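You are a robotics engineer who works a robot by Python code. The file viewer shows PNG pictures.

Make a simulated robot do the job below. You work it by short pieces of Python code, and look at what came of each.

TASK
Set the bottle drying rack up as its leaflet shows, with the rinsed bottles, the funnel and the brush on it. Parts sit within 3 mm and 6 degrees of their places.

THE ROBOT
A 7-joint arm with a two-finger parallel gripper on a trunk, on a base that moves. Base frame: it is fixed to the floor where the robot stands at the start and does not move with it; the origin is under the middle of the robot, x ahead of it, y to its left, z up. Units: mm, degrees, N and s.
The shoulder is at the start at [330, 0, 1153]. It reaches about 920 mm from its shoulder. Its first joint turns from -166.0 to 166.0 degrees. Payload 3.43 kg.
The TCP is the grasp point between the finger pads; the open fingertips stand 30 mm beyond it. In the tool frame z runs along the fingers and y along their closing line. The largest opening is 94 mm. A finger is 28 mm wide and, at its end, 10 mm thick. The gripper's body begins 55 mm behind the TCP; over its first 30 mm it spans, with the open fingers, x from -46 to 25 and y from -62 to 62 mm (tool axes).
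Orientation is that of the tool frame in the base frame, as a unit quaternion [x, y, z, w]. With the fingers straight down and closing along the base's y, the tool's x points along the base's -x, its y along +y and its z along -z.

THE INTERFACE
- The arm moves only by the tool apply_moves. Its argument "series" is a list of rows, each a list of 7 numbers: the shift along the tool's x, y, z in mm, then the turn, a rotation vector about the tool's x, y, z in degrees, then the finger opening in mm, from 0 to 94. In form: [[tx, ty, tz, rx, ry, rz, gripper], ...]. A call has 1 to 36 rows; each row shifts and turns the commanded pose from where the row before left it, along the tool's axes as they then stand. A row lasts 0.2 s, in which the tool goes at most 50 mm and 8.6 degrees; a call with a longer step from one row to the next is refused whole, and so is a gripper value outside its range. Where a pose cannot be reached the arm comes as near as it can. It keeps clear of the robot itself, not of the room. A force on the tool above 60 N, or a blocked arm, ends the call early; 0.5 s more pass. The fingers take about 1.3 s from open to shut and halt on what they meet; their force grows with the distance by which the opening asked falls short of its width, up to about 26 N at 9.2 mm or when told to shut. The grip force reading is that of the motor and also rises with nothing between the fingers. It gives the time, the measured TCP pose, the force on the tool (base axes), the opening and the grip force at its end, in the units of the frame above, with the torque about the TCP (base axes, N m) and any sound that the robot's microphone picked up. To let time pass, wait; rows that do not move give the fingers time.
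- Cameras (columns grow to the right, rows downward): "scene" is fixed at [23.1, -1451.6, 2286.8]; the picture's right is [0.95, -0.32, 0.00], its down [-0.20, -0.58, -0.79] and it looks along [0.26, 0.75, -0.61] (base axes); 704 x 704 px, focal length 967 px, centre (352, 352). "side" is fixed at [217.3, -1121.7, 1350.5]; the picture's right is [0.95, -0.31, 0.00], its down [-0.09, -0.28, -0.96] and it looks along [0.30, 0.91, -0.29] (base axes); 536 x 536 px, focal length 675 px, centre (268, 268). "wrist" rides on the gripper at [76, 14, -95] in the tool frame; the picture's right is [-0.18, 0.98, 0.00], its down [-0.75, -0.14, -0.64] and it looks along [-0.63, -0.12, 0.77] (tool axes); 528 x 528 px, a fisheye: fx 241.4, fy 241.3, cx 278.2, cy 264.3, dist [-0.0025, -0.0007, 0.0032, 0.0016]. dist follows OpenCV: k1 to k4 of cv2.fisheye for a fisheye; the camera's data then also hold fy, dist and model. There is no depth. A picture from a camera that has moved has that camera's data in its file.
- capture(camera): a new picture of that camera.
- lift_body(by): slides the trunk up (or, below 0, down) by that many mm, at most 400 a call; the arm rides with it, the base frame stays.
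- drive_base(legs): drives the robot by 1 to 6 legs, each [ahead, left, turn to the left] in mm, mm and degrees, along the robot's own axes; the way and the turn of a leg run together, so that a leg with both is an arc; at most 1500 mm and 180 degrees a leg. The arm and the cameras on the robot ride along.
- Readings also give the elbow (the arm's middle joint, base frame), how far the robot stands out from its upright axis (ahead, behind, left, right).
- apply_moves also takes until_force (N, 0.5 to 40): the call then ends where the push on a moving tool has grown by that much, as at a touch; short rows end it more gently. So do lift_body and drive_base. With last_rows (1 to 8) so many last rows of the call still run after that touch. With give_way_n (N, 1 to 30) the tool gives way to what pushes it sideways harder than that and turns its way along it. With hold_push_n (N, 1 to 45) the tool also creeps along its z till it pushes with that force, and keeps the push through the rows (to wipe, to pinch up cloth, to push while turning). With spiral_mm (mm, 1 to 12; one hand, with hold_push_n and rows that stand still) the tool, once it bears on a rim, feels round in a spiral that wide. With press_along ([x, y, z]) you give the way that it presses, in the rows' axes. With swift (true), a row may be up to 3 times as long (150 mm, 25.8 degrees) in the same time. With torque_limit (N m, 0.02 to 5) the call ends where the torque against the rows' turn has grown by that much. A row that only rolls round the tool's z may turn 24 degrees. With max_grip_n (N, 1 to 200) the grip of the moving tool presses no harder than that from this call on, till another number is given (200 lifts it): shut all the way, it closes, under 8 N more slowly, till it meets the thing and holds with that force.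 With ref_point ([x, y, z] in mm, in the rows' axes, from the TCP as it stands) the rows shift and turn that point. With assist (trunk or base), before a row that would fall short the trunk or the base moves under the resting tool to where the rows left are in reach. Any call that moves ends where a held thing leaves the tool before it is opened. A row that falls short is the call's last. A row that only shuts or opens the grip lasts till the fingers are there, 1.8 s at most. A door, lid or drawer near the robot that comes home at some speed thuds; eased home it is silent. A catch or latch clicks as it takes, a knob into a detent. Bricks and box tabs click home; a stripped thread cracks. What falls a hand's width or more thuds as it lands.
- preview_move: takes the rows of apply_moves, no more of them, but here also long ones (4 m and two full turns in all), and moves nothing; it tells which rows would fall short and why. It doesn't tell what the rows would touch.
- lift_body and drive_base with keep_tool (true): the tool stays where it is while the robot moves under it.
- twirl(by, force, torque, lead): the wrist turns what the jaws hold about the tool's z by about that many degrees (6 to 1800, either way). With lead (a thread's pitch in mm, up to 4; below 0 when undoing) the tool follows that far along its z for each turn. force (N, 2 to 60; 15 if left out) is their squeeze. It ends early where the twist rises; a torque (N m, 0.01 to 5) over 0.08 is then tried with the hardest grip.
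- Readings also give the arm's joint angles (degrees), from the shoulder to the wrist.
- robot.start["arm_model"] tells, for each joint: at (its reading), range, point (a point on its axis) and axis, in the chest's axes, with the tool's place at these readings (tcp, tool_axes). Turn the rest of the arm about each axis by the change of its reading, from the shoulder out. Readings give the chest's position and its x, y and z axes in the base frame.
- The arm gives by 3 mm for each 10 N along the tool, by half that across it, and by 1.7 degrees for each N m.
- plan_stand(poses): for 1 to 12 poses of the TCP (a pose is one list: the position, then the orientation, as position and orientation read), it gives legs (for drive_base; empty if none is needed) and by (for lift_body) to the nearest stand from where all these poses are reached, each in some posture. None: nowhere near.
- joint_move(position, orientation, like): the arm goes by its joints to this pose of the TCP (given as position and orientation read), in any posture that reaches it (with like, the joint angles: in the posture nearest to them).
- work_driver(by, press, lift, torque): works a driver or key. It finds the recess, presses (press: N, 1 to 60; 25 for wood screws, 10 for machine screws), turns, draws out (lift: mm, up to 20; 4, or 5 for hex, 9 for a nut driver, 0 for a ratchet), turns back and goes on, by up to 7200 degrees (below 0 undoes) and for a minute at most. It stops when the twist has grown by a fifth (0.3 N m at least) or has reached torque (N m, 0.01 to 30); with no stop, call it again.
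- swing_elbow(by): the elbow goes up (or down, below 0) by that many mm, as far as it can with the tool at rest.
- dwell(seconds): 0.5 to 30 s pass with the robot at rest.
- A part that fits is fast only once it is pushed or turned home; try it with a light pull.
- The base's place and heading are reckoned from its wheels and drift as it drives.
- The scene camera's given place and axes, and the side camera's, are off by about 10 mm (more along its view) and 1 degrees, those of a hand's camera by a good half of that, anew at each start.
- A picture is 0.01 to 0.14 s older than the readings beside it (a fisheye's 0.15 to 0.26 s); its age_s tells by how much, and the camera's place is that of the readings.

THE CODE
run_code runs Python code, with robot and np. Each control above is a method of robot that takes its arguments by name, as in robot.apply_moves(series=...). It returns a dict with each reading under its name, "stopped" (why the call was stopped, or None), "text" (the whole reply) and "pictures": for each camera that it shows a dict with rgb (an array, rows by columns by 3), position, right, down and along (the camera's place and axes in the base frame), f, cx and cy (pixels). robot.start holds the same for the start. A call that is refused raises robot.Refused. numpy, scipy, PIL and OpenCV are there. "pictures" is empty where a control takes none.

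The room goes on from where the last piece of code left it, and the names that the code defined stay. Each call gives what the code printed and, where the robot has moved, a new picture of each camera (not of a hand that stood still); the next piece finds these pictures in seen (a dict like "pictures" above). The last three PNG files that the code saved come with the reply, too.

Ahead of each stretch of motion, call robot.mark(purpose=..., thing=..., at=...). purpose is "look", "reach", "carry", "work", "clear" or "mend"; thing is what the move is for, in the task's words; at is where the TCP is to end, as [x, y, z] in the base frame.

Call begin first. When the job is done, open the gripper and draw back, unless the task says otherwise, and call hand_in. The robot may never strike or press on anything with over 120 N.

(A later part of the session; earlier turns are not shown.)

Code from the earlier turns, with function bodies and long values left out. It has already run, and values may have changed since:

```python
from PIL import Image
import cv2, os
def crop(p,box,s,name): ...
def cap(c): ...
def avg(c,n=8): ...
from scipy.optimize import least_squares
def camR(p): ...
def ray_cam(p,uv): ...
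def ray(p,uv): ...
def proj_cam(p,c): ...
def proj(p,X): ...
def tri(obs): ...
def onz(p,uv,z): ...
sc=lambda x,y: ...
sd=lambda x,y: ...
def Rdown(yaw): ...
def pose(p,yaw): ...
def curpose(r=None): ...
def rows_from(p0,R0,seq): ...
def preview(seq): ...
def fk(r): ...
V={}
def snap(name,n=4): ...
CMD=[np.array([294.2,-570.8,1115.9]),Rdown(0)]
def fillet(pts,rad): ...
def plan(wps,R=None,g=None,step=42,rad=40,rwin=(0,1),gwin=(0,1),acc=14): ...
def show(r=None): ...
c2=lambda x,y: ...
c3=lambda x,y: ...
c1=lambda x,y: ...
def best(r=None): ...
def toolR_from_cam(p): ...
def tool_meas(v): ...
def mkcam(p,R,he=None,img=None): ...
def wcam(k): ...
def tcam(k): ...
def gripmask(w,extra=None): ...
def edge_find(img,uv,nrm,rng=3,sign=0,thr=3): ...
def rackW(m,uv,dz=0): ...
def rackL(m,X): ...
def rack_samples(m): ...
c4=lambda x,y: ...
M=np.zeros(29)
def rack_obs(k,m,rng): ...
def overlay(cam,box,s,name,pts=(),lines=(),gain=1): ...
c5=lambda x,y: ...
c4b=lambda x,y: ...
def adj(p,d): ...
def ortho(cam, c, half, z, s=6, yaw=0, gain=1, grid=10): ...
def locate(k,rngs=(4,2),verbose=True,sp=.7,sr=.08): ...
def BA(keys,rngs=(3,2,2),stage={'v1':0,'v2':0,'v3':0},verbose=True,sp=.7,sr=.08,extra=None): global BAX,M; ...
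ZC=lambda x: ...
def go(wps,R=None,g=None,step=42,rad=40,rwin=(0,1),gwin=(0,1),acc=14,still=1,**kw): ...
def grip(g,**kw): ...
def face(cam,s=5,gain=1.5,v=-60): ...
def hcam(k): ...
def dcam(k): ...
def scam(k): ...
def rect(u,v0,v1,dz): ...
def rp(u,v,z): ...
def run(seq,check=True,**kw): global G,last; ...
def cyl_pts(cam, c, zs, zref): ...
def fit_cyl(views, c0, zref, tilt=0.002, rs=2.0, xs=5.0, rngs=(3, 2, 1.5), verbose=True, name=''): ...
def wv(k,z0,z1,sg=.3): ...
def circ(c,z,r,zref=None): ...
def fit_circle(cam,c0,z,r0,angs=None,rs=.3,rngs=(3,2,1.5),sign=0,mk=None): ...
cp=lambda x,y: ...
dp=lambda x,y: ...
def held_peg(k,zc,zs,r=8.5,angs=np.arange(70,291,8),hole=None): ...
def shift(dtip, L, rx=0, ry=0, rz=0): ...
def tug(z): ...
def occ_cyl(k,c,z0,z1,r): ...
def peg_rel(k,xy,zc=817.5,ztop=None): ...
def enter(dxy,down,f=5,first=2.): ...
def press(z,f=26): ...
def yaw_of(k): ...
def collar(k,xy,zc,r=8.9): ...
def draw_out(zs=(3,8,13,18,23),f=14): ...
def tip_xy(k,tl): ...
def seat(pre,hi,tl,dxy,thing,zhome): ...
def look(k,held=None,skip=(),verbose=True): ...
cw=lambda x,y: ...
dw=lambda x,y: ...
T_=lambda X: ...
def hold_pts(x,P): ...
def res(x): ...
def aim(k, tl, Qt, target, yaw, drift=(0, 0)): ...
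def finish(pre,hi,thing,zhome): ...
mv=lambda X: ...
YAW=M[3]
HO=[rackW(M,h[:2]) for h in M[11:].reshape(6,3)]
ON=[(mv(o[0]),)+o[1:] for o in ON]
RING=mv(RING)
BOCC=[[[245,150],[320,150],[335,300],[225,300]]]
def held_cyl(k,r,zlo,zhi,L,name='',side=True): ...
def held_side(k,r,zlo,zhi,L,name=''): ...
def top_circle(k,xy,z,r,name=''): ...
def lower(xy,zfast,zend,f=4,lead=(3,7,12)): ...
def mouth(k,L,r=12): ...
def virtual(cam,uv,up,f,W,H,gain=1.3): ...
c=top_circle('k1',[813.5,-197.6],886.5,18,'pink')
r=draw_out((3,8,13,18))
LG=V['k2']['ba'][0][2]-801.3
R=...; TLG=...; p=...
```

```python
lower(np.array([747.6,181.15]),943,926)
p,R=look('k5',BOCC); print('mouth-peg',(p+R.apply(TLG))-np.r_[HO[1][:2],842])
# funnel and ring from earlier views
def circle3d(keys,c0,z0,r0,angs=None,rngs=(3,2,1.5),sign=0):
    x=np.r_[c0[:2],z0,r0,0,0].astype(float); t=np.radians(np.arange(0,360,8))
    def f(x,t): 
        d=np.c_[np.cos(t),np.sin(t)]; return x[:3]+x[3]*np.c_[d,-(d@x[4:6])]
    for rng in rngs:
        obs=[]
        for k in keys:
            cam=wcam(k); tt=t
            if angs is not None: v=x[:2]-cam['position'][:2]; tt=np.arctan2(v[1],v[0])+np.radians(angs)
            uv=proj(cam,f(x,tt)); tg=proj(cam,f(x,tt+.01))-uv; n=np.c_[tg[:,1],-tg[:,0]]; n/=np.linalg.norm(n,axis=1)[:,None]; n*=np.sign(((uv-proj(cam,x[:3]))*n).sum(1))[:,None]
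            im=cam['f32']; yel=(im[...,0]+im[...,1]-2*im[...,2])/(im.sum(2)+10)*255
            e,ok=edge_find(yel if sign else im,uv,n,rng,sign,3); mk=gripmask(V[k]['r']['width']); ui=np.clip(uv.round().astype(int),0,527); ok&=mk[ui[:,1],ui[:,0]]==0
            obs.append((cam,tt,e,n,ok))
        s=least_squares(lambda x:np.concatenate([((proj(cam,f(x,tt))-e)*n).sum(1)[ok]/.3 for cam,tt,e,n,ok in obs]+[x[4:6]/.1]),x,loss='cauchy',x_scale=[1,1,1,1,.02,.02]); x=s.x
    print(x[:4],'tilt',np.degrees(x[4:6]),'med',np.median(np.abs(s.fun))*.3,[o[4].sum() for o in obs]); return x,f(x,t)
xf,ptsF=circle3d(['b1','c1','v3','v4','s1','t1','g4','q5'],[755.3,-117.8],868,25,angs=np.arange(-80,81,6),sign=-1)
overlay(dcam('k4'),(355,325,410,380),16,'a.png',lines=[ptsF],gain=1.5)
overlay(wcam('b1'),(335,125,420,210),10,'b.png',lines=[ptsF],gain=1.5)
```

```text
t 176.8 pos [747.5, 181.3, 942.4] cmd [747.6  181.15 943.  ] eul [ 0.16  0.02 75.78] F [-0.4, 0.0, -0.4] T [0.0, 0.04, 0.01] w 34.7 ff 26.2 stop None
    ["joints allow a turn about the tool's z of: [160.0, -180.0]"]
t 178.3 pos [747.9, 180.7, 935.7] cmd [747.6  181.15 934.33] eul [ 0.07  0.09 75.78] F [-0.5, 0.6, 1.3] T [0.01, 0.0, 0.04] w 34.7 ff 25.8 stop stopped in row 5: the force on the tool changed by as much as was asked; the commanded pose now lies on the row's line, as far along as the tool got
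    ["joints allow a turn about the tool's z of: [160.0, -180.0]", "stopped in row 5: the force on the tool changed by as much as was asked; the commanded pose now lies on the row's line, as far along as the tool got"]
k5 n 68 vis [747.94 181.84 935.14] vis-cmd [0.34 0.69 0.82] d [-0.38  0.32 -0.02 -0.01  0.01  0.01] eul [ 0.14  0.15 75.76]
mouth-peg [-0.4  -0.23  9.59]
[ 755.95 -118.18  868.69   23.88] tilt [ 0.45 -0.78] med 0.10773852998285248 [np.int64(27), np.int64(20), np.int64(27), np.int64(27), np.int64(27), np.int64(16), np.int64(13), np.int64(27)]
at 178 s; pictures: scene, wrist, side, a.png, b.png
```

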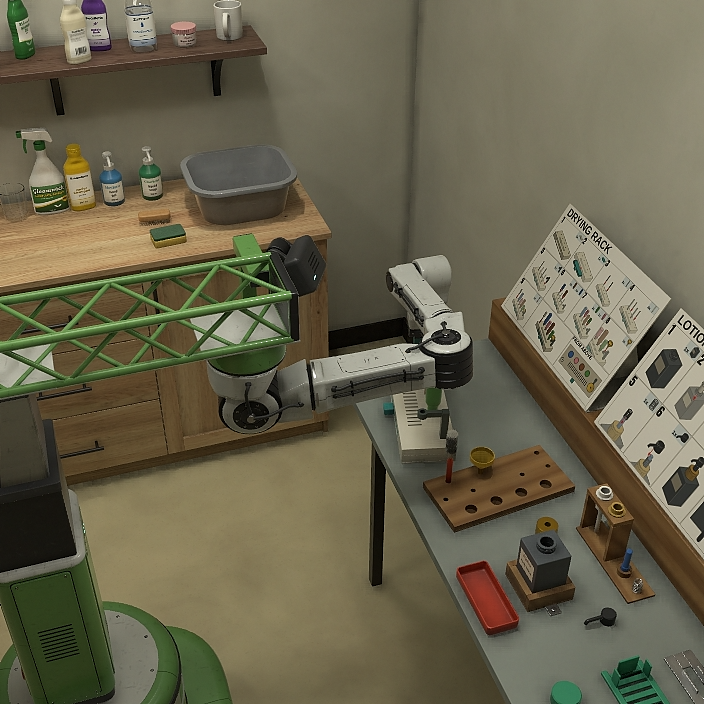

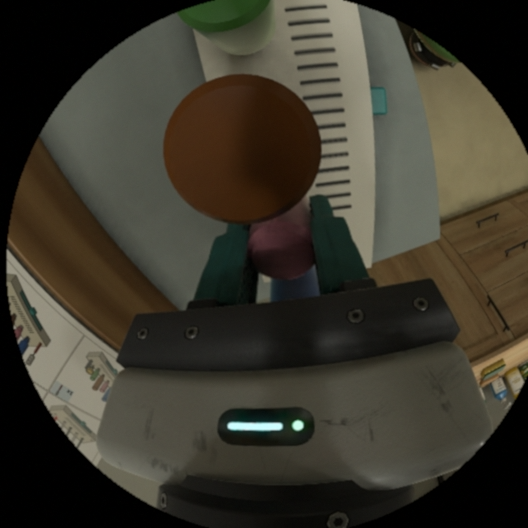

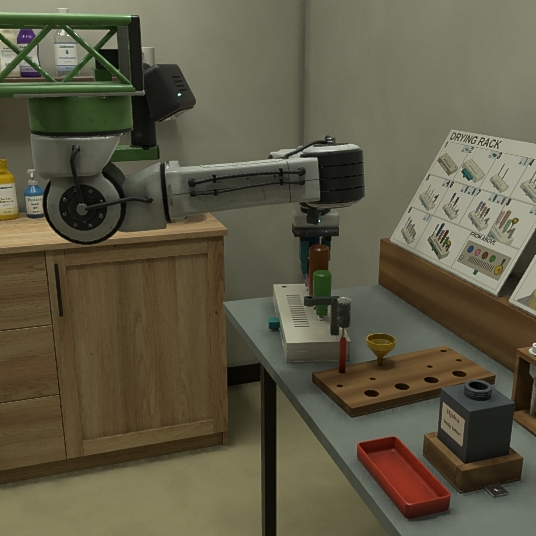

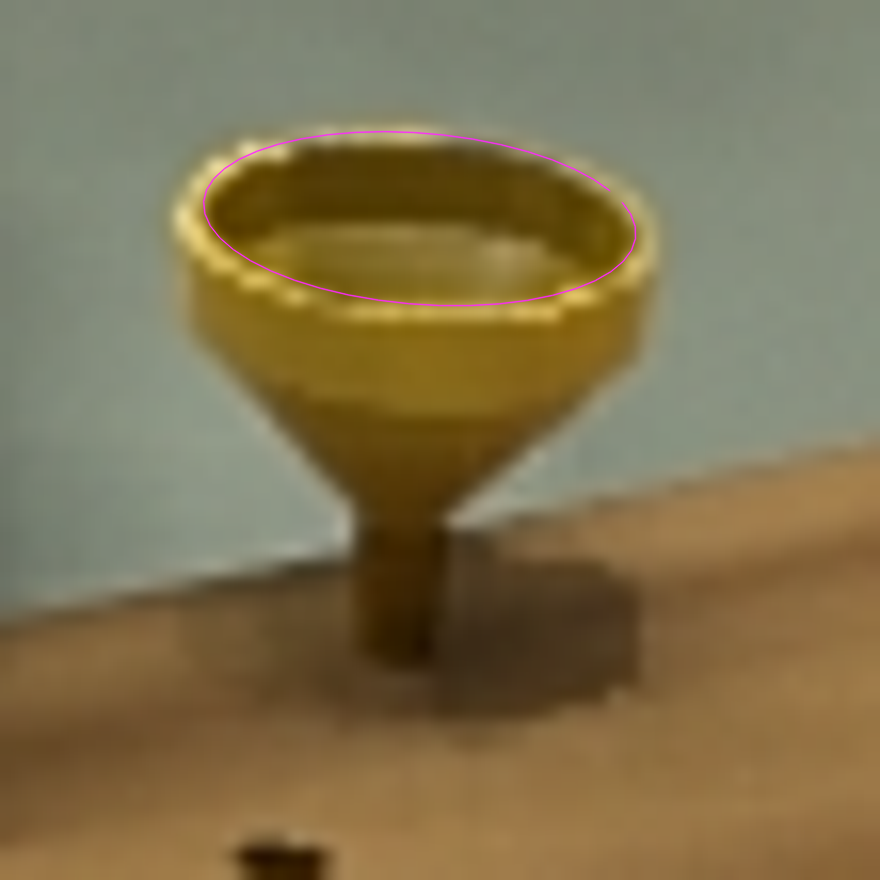

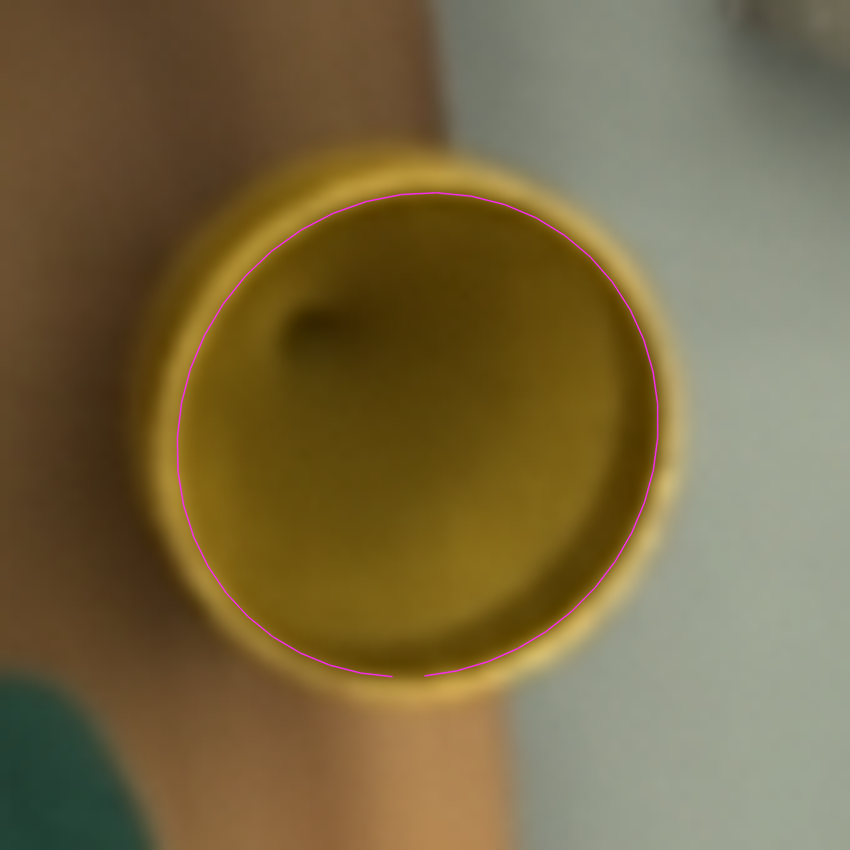

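```python
ON.append((HO[1],850,942,20))
robot.mark(purpose='clear',thing='pink bottle',at=[748,181,1025])
grip(49)
robot.mark(purpose='reach',thing='funnel',at=[756,-118,878])
go([CMD[0]+[0,0,112],[765,-60,1015],[755.4,-118,985],[755.4,-118,920]],R=-35,g=68,rad=[22,30,20],rwin=(.21,.85),gwin=(.3,.7),still=2)
p,R=look('f1')
c,n,e=fit_circle(wcam('f1'),xf,868.3,26.3,np.arange(-90,91,6)+yaw_of('f1'),mk=gripmask(68)); print(c,n,e,R.inv().apply(np.r_[c[:2],868.3]-p))
xr,ptsR=circle3d(['g4','g5','g6','b4','b6'],RING,916,11,angs=np.arange(-88,89,8)); print(RING,rackL(M,xr[:3]))
overlay(wcam('f1'),(200,130,370,280),5,'a.png',lines=[circ(c,868.3,c[2])],gain=1.5)
overlay(wcam('g6'),(195,45,365,125),8,'b.png',lines=[ptsR,circ(xr,xr[2],6)],gain=1.5)
overlay(dcam('f1'),(300,210,440,380),6,'c.png',gain=1.3)
```

```text
t 179.3 pos [747.1, 181.7, 935.6] cmd [747.6  181.15 934.33] eul [ 0.07  0.09 75.78] F [0.8, -0.3, -1.2] T [-0.01, 0.0, -0.01] w 48.5 ff 0.1 stop None
    ['mean force: [-0.01, 0.3, 0.38]', "joints allow a turn about the tool's z of: [160.0, -180.0]"]
t 184.6 pos [755.4, -118.7, 922.3] cmd [ 755.4 -118.   920. ] eul [ -0.07   0.22 -34.91] F [0.8, 1.0, -0.6] T [0.01, -0.01, -0.03] w 67.7 ff 0.1 stop None
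    ['mean force: [0.14, 0.21, -0.43]', "joints allow a turn about the tool's z of: [70.0, -270.0]"]
f1 n 22 vis [ 756.25 -117.67  920.71] vis-cmd [0.85 0.33 0.71] d [-0.12  0.59  0.03 -0.    0.    0.02] eul [ -0.1    0.28 -34.93]
[ 755.29 -117.08   25.73] 28 0.39 [ 0.87  0.03 52.41]
[664.55  -0.29 917.93  10.89] tilt [-1.34 -1.92] med 0.07007048389578319 [np.int64(23), np.int64(23), np.int64(23), np.int64(19), np.int64(19)]
[663.74  -0.16 916.34] [-135.06  -14.25   76.09]
at 185 s; pictures: scene, wrist, side, a.png, b.png, c.png
```

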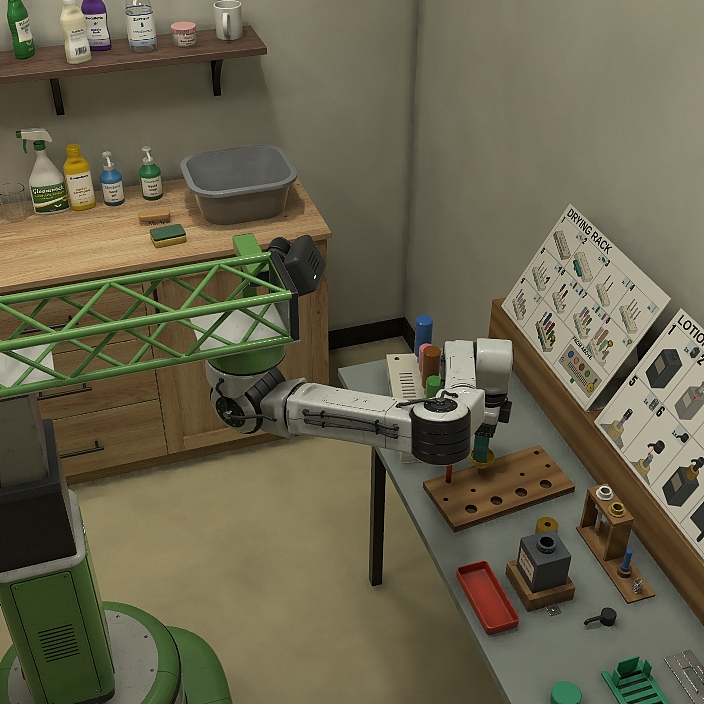

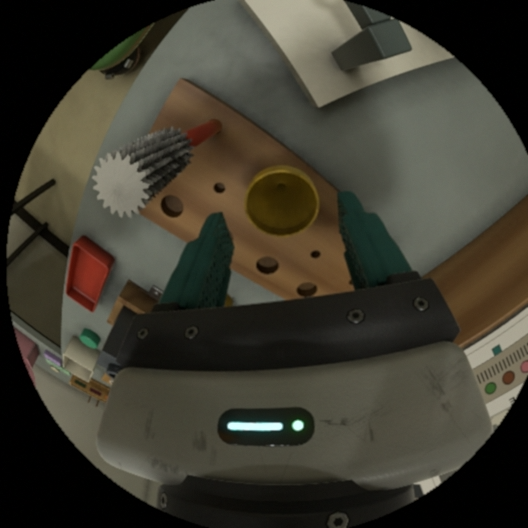

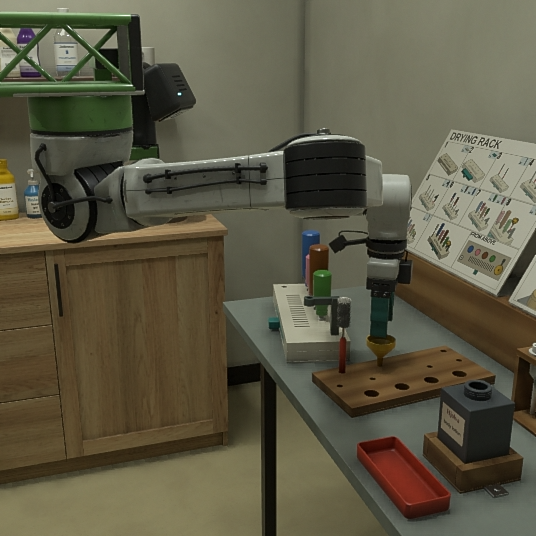

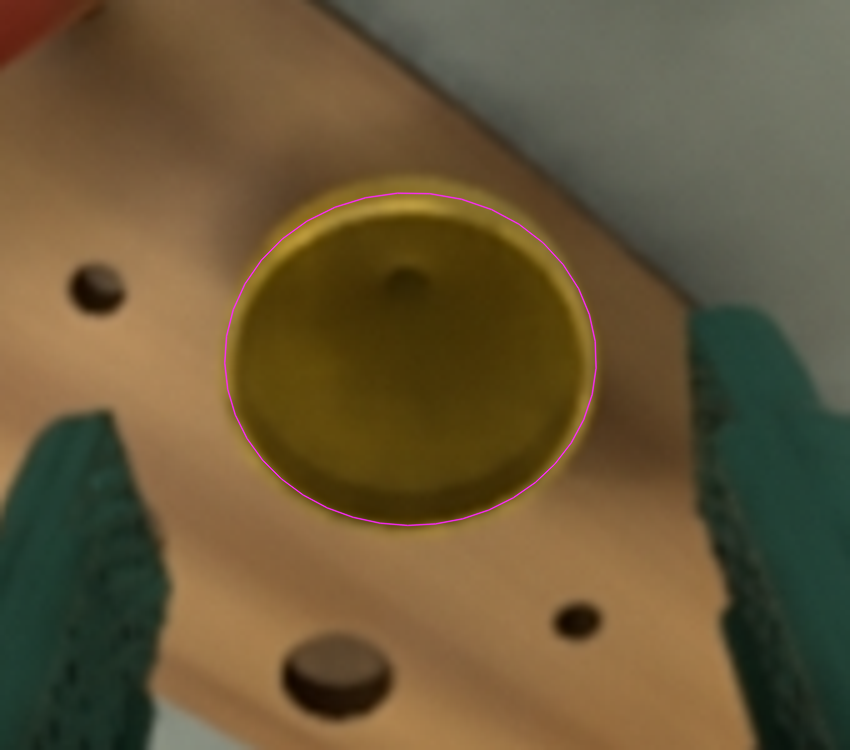

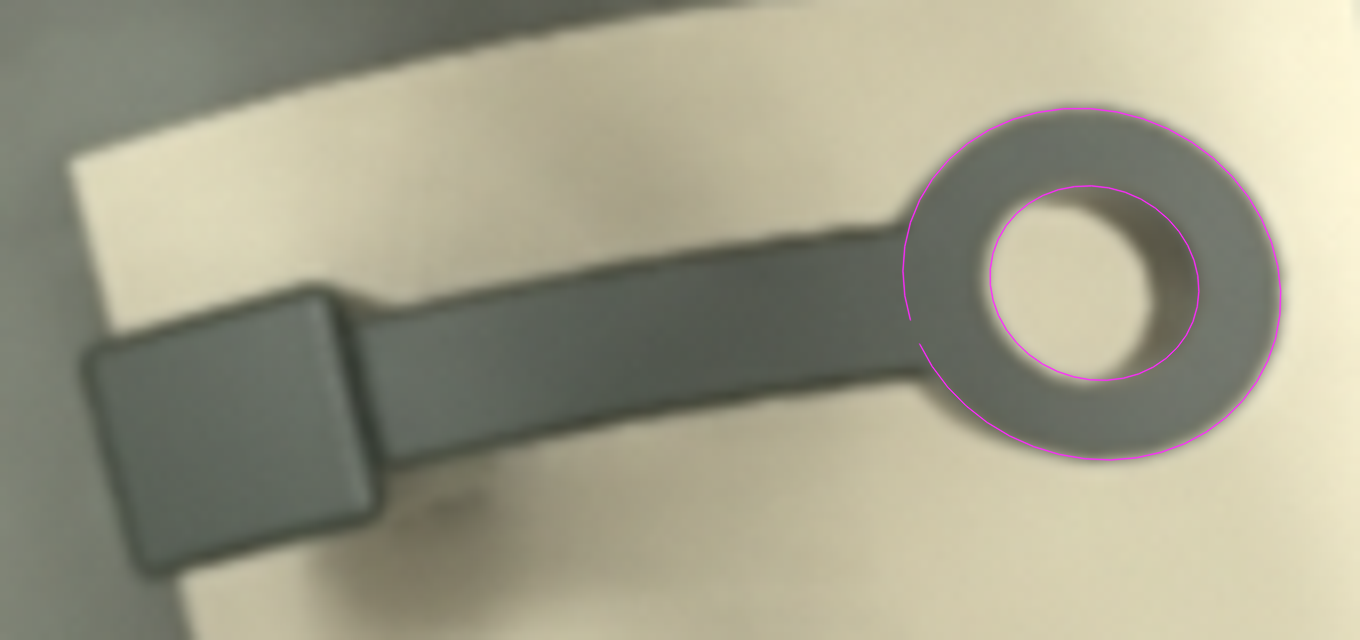

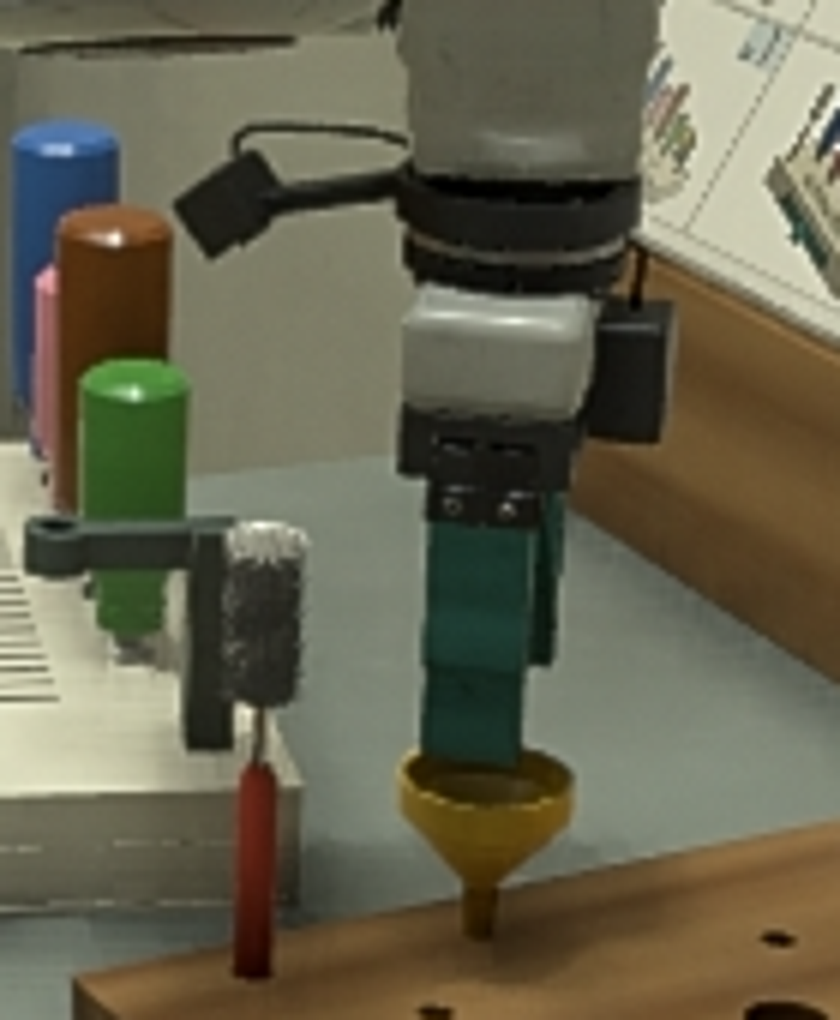

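```python
RING=np.array([664.5,-.3,917.])
go([[755.0,-117.8,877]],acc=9,still=0)
grip(0); look('f2')
robot.mark(purpose='carry',thing='funnel',at=[664,0,960])
r=draw_out((3,8,13,18)); look('f3'); LF=V['f2']['ba'][0][2]-801.3; print(LF)
Image.fromarray(np.hstack([cv2.resize(np.clip(V[k]['w']['f32'][130:310,210:360]*1.7,0,255).astype(np.uint8),None,fx=4,fy=4,interpolation=cv2.INTER_CUBIC) for k in ('f2','f3')])).save('a.png')
FOCC=[[[235,165],[330,165],[340,300],[225,300]]]
if not r['stopped']:
    t=np.r_[RING[:2]-[.8,.2],917+LF+7]
    go([np.r_[CMD[0][:2],1028],t+[0,0,24],t],rad=[35,16],step=36,acc=11,still=2)
    p,R=look('f4',FOCC)
    overlay(wcam('f4'),(210,140,360,290),7,'c.png',lines=[circ(p,p[2]-LF+67.3,26),circ(p,p[2]-LF,5),circ(RING,917,6)],gain=1.6)
    overlay(dcam('f4'),(280,235,345,320),13,'b.png',lines=[circ(p,p[2]-LF,5),circ(RING,917,6)],gain=1.5)
```

```text
t 185.8 pos [754.2, -117.2, 878.8] cmd [ 755.  -117.8  877. ] eul [ -0.07   0.22 -34.91] F [0.5, 0.1, -0.8] T [-0.01, -0.01, -0.01] w 67.7 ff 0.0 stop None
    ["joints allow a turn about the tool's z of: [70.0, -270.0]"]
t 187.2 pos [754.0, -117.1, 878.9] cmd [ 755.  -117.8  877. ] eul [ -0.07   0.22 -34.91] F [-0.4, -0.4, -0.3] T [-0.02, 0.03, -0.05] w 50.2 ff 26.1 stop None
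    ['mean force: [-0.23, 0.13, 0.08]', "joints allow a turn about the tool's z of: [70.0, -270.0]"]
f2 n 18 vis [ 755.24 -116.73  878.48] vis-cmd [0.24 1.07 1.48] d [ 0.66  0.07  0.12 -0.   -0.    0.  ] eul [ -0.14   0.19 -34.89]
t 188.4 pos [753.4, -118.0, 897.3] cmd [ 755.  -117.8  895. ] eul [ -0.07   0.22 -34.91] F [1.5, 0.3, -0.4] T [-0.01, 0.02, 0.02] w 50.2 ff 26.0 stop None
    ["joints allow a turn about the tool's z of: [70.0, -270.0]"]
f3 n 19 vis [ 755.03 -117.42  896.82] vis-cmd [0.03 0.38 1.82] d [ 1.33 -0.31  0.13 -0.   -0.    0.02] eul [ -0.09   0.19 -34.89]
77.18391106163403
t 191.1 pos [662.6, -1.0, 1004.0] cmd [ 663.7    -0.5  1001.18] eul [ -0.07   0.22 -34.91] F [0.4, 0.1, -0.2] T [-0.03, -0.01, -0.04] w 50.2 ff 25.7 stop None
    ['mean force: [0.27, 0.24, -1.05]', "joints allow a turn about the tool's z of: [50.0, -300.0]"]
f4 n 93 vis [ 663.65    0.2  1003.32] vis-cmd [-0.05  0.7   2.14] d [0.43 0.49 0.07 0.01 0.   0.05] eul [ -0.05   0.19 -34.85]
at 191 s; pictures: scene, wrist, side, a.png, c.png, b.png
```

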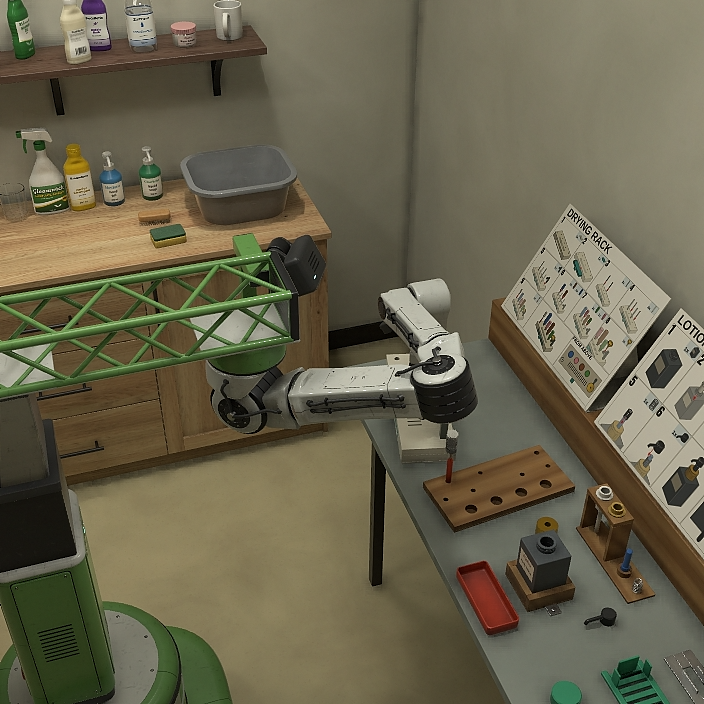

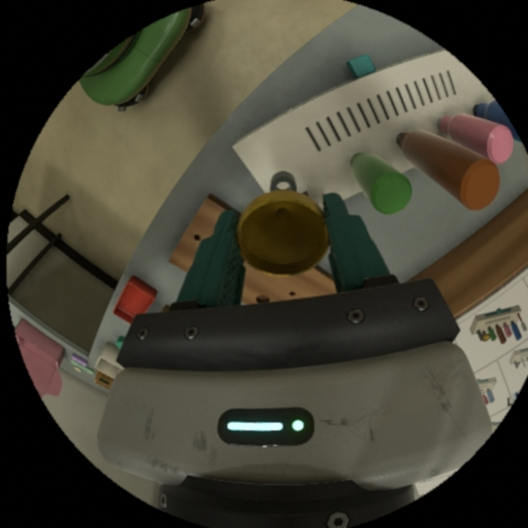

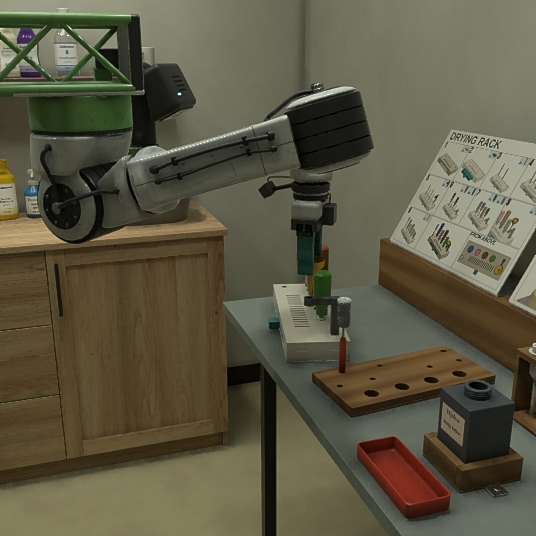

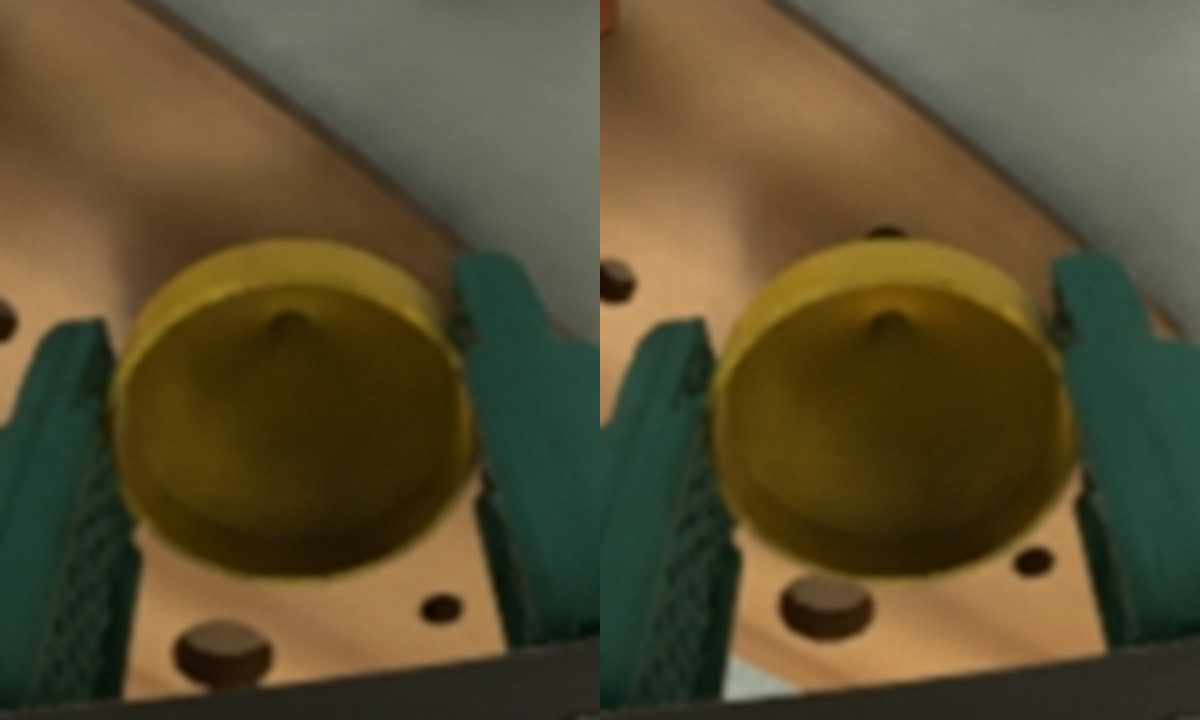

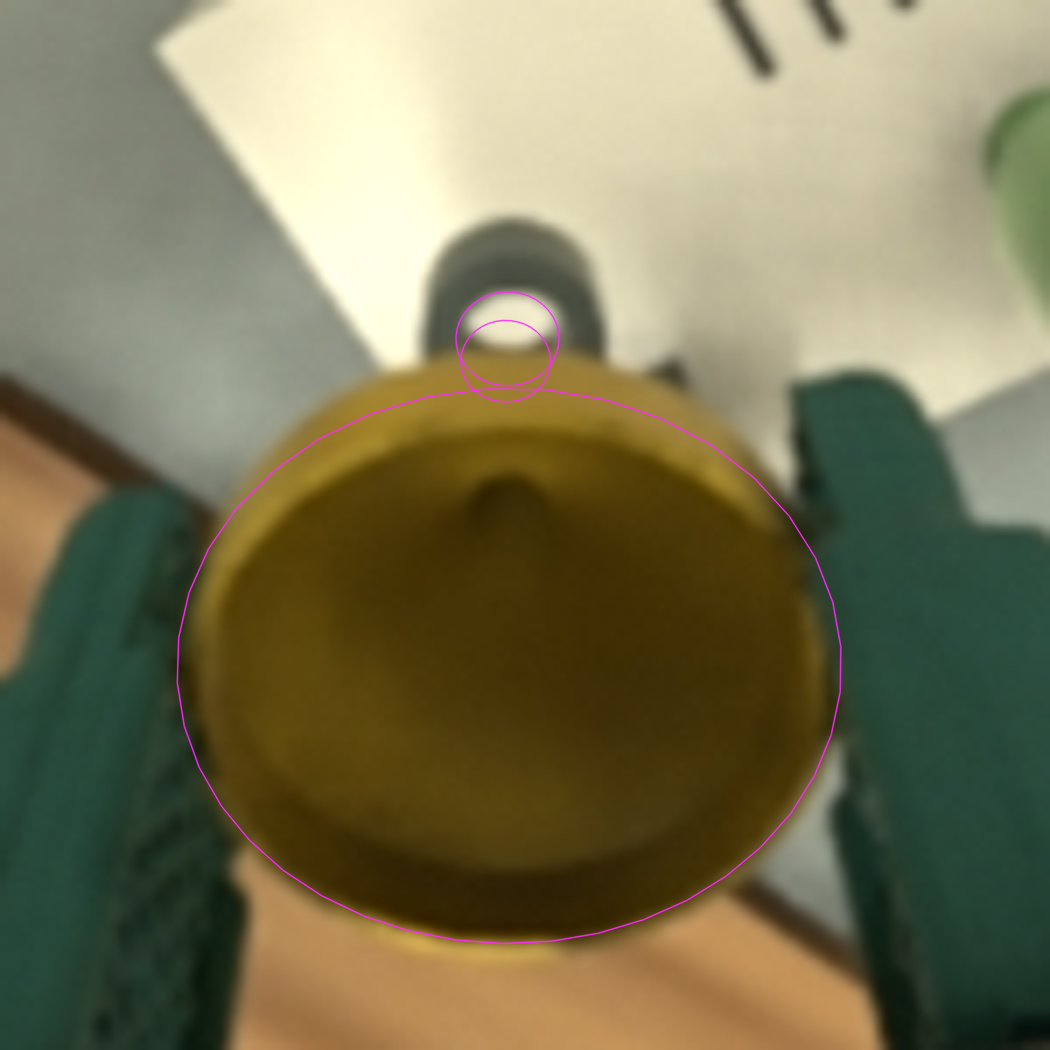

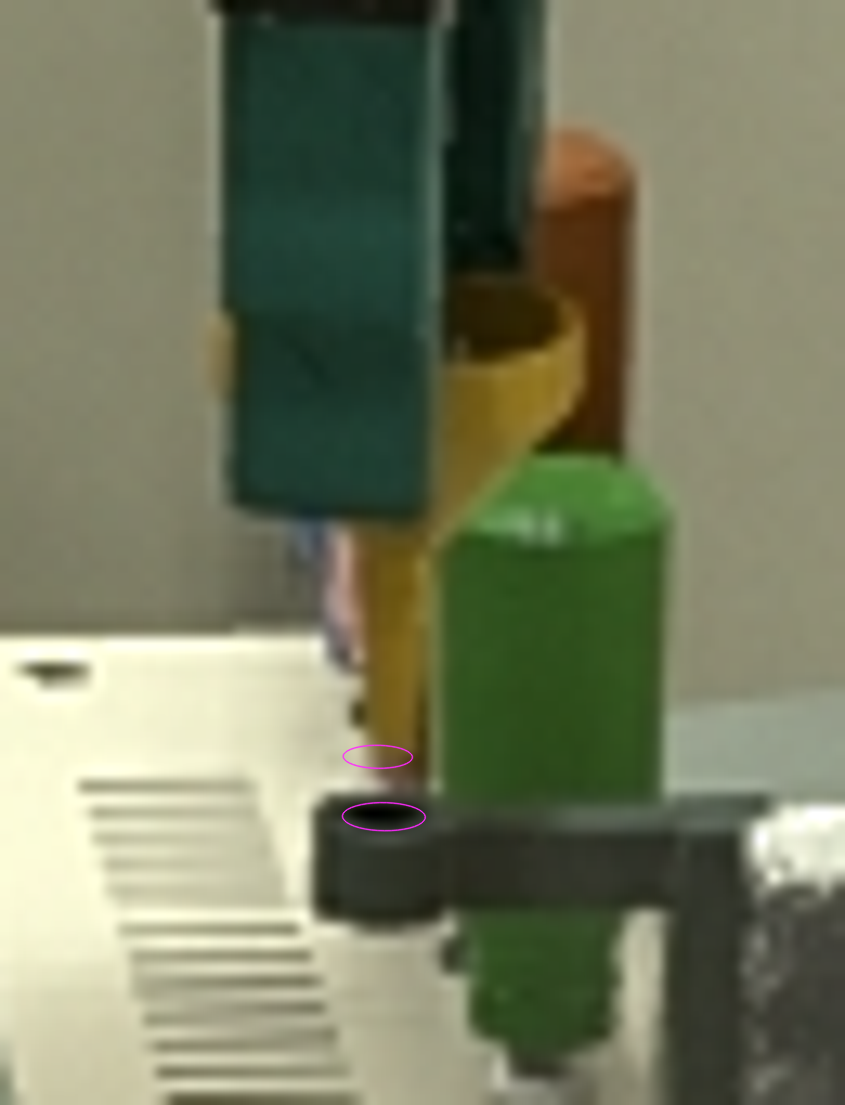

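```python
p=CMD[0]+[-.8,1.3,-2.5]
run([(p,CMD[1],0)]+[(p-[0,0,z],CMD[1],0) for z in (4,9,14,19,24,29,33,36,38.5,41,43.5,46)],until_force=3.5)
p,R=look('f5',FOCC)
overlay(dcam('f5'),(280,250,345,335),12,'b.png',gain=1.5)
Image.fromarray(np.hstack([cv2.resize(np.clip(V[k]['w']['f32'][130:310,210:360]*1.7,0,255).astype(np.uint8),None,fx=4,fy=4,interpolation=cv2.INTER_CUBIC) for k in ('f4','f5')])).save('a.png')
```

```text
t 194.1 pos [662.7, 2.2, 963.0] cmd [662.9    0.8  961.46] eul [ -0.1    0.33 -34.91] F [-0.1, -0.9, 1.5] T [0.01, 0.02, -0.01] w 50.2 ff 25.6 stop stopped in row 12: the force on the tool changed by as much as was asked; the commanded pose now lies on the row's line, as far along as the tool got
    ["joints allow a turn about the tool's z of: [40.0, -290.0]", "stopped in row 12: the force on the tool changed by as much as was asked; the commanded pose now lies on the row's line, as far along as the tool got"]
f5 n 86 vis [663.3    2.55 961.8 ] vis-cmd [0.4  1.75 0.34] d [ 0.17  0.2   0.3   0.01 -0.    0.01] eul [ -0.09   0.25 -34.86]
at 194 s; pictures: scene, wrist, side, b.png, a.png
```

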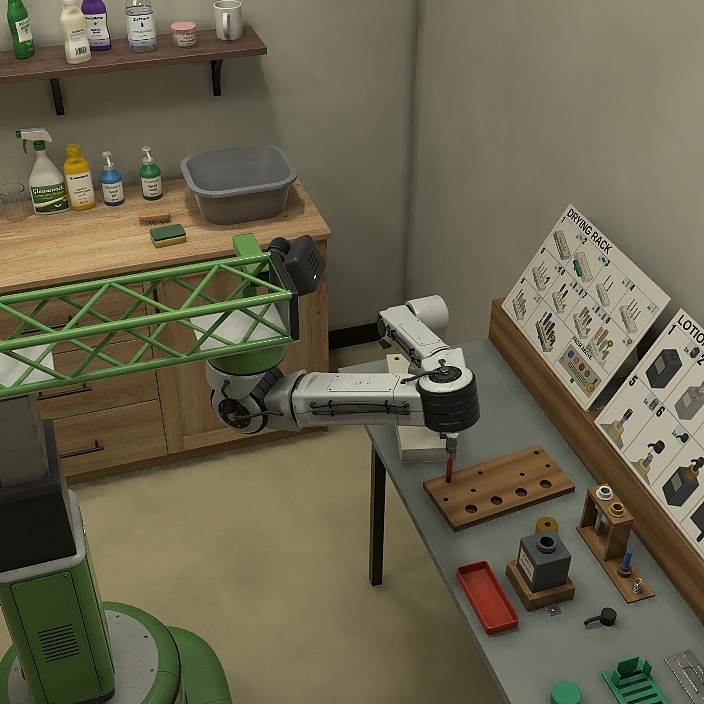

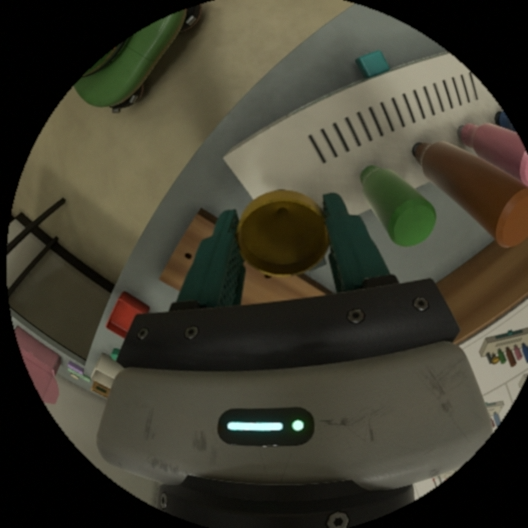

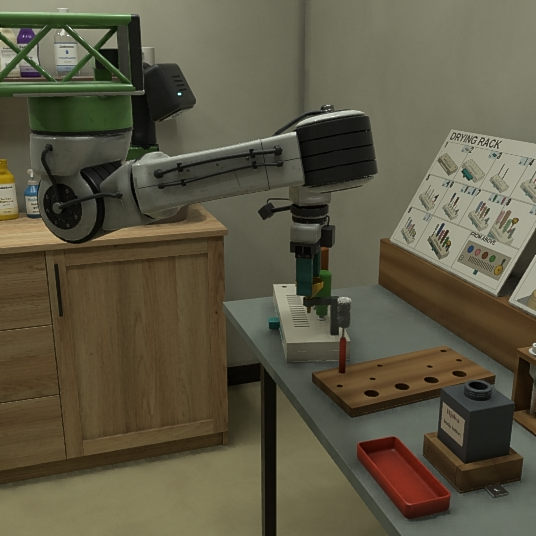

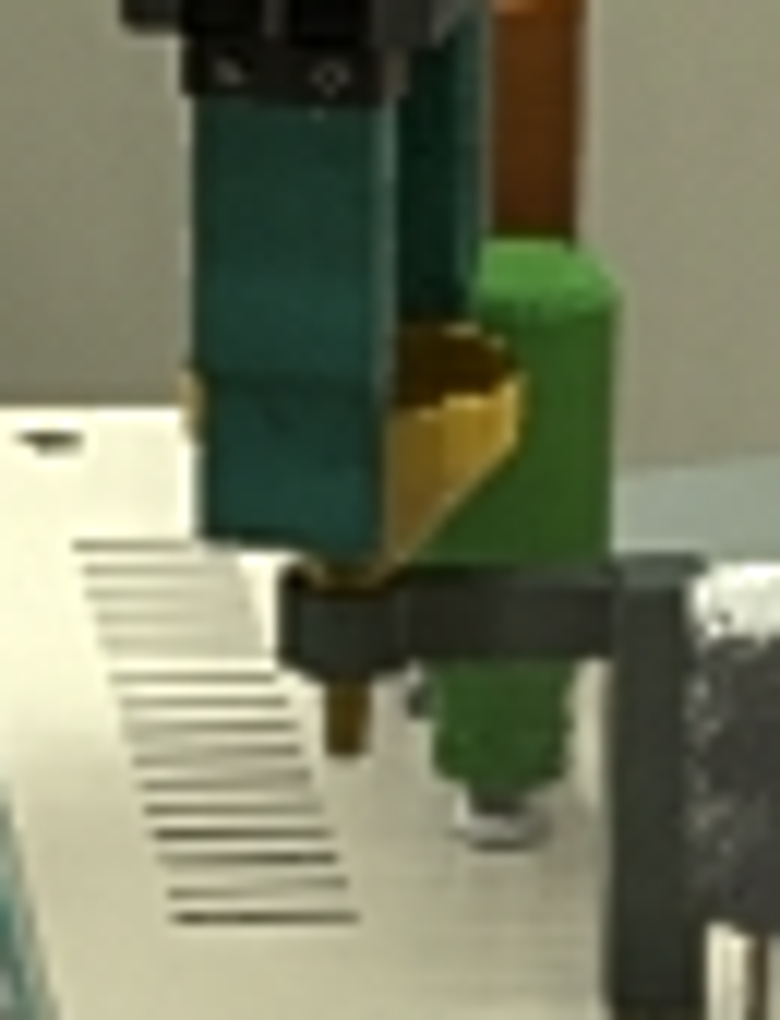

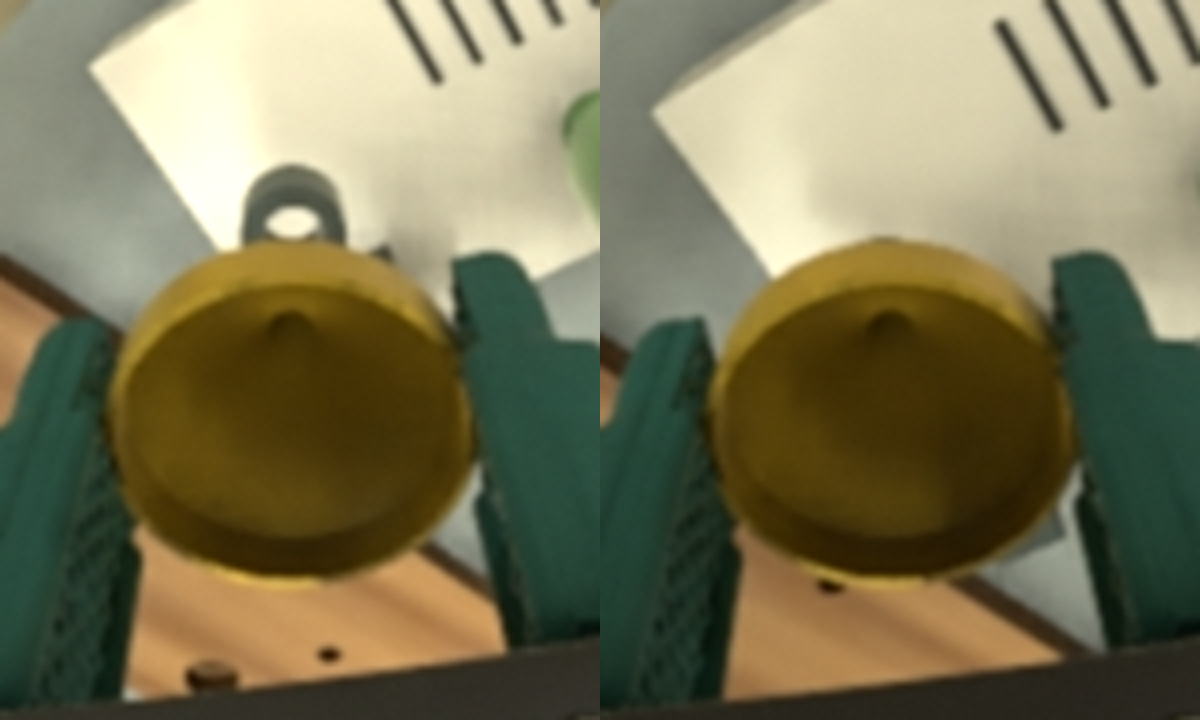

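```python
cB=fit_cyl([wv(k,822,868) for k in ('k1','p2','b1','h5','f1','v3','v4')]+[(dcam('f4'),822,872,None,.4)],[680,-120,0,0,6],815,tilt=.05,name='handle')
print('head',tri([(wcam('t1'),np.array([130+803/4-.5,60+343/4-.5])),(wcam('v2'),c2(870,314)),(wcam('v3'),c3(258,379)),(wcam('f1'),np.array([120.5,184.]))]))
p=CMD[0]+[0,-.7,-.4]
robot.mark(purpose='clear',thing='funnel',at=[663,0,1005])
run([(p,CMD[1],0),(p,CMD[1],0),(p,CMD[1],66)],check=False)
look('f6',FOCC); ON.append((RING,917,953,28))
robot.mark(purpose='reach',thing='brush',at=[680,-120,940])
go([CMD[0]+[0,0,62],[679.5,-116,1018],[679.7,-120,1000]],R=YAW,g=44,rad=[22,14],rwin=(.27,.95),gwin=(.35,.95),still=2)
p,R=look('r1')
overlay(dcam('r1'),(280,250,365,380),9,'b.png',lines=[circ(RING,952,26)],gain=1.4)
overlay(wcam('r1'),(200,130,370,280),6,'a.png',lines=[circ([680,-120],952,14),circ(cB,815,6)],gain=1.5)
```

```text
handle xy [ 680.95 -120.17] tilt deg [-0.19  0.16] r 5.44 sd [0.11 0.18] [(32, 0.07), (32, 0.22), (32, 0.26), (9, 1.38), (31, 0.19), (32, 0.29), (32, 0.3), (32, 0.37)]
head (array([ 680.4 , -119.72,  952.25]), [array([ 0.8, -0.7]), array([-0.5,  0.1]), array([0.5, 0.2]), array([-1.1,  0.4])])
t 195.1 pos [662.7, 0.1, 962.3] cmd [662.9    0.1  961.06] eul [ -0.1    0.33 -34.91] F [0.8, 0.4, -0.6] T [0.02, -0.01, -0.04] w 66.2 ff 0.1 stop None
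    ['mean force: [-0.23, 0.09, 0.52]', "joints allow a turn about the tool's z of: [40.0, -290.0]"]
f6 n 85 vis [663.89   0.85 961.79] vis-cmd [0.99 0.75 0.73] d [ 0.41  0.28  0.39  0.02 -0.01  0.06] eul [ -0.09   0.31 -34.86]
t 197.2 pos [681.8, -122.2, 1000.4] cmd [ 679.7 -120.  1000. ] eul [ -0.04   0.34 -14.14] F [-0.3, 0.2, -0.1] T [-0.04, -0.01, 0.01] w 44.3 ff 0.0 stop None
    ['mean force: [0.27, -0.27, 0.38]', "joints allow a turn about the tool's z of: [80.0, -260.0]"]
r1 n 49 vis [ 680.99 -121.01  999.82] vis-cmd [ 1.29 -1.01 -0.18] d [-0.68  0.55  0.88  0.05  0.01 -0.  ] eul [ -0.11   0.32 -14.18]
at 197 s; pictures: scene, wrist, side, b.png, a.png
```

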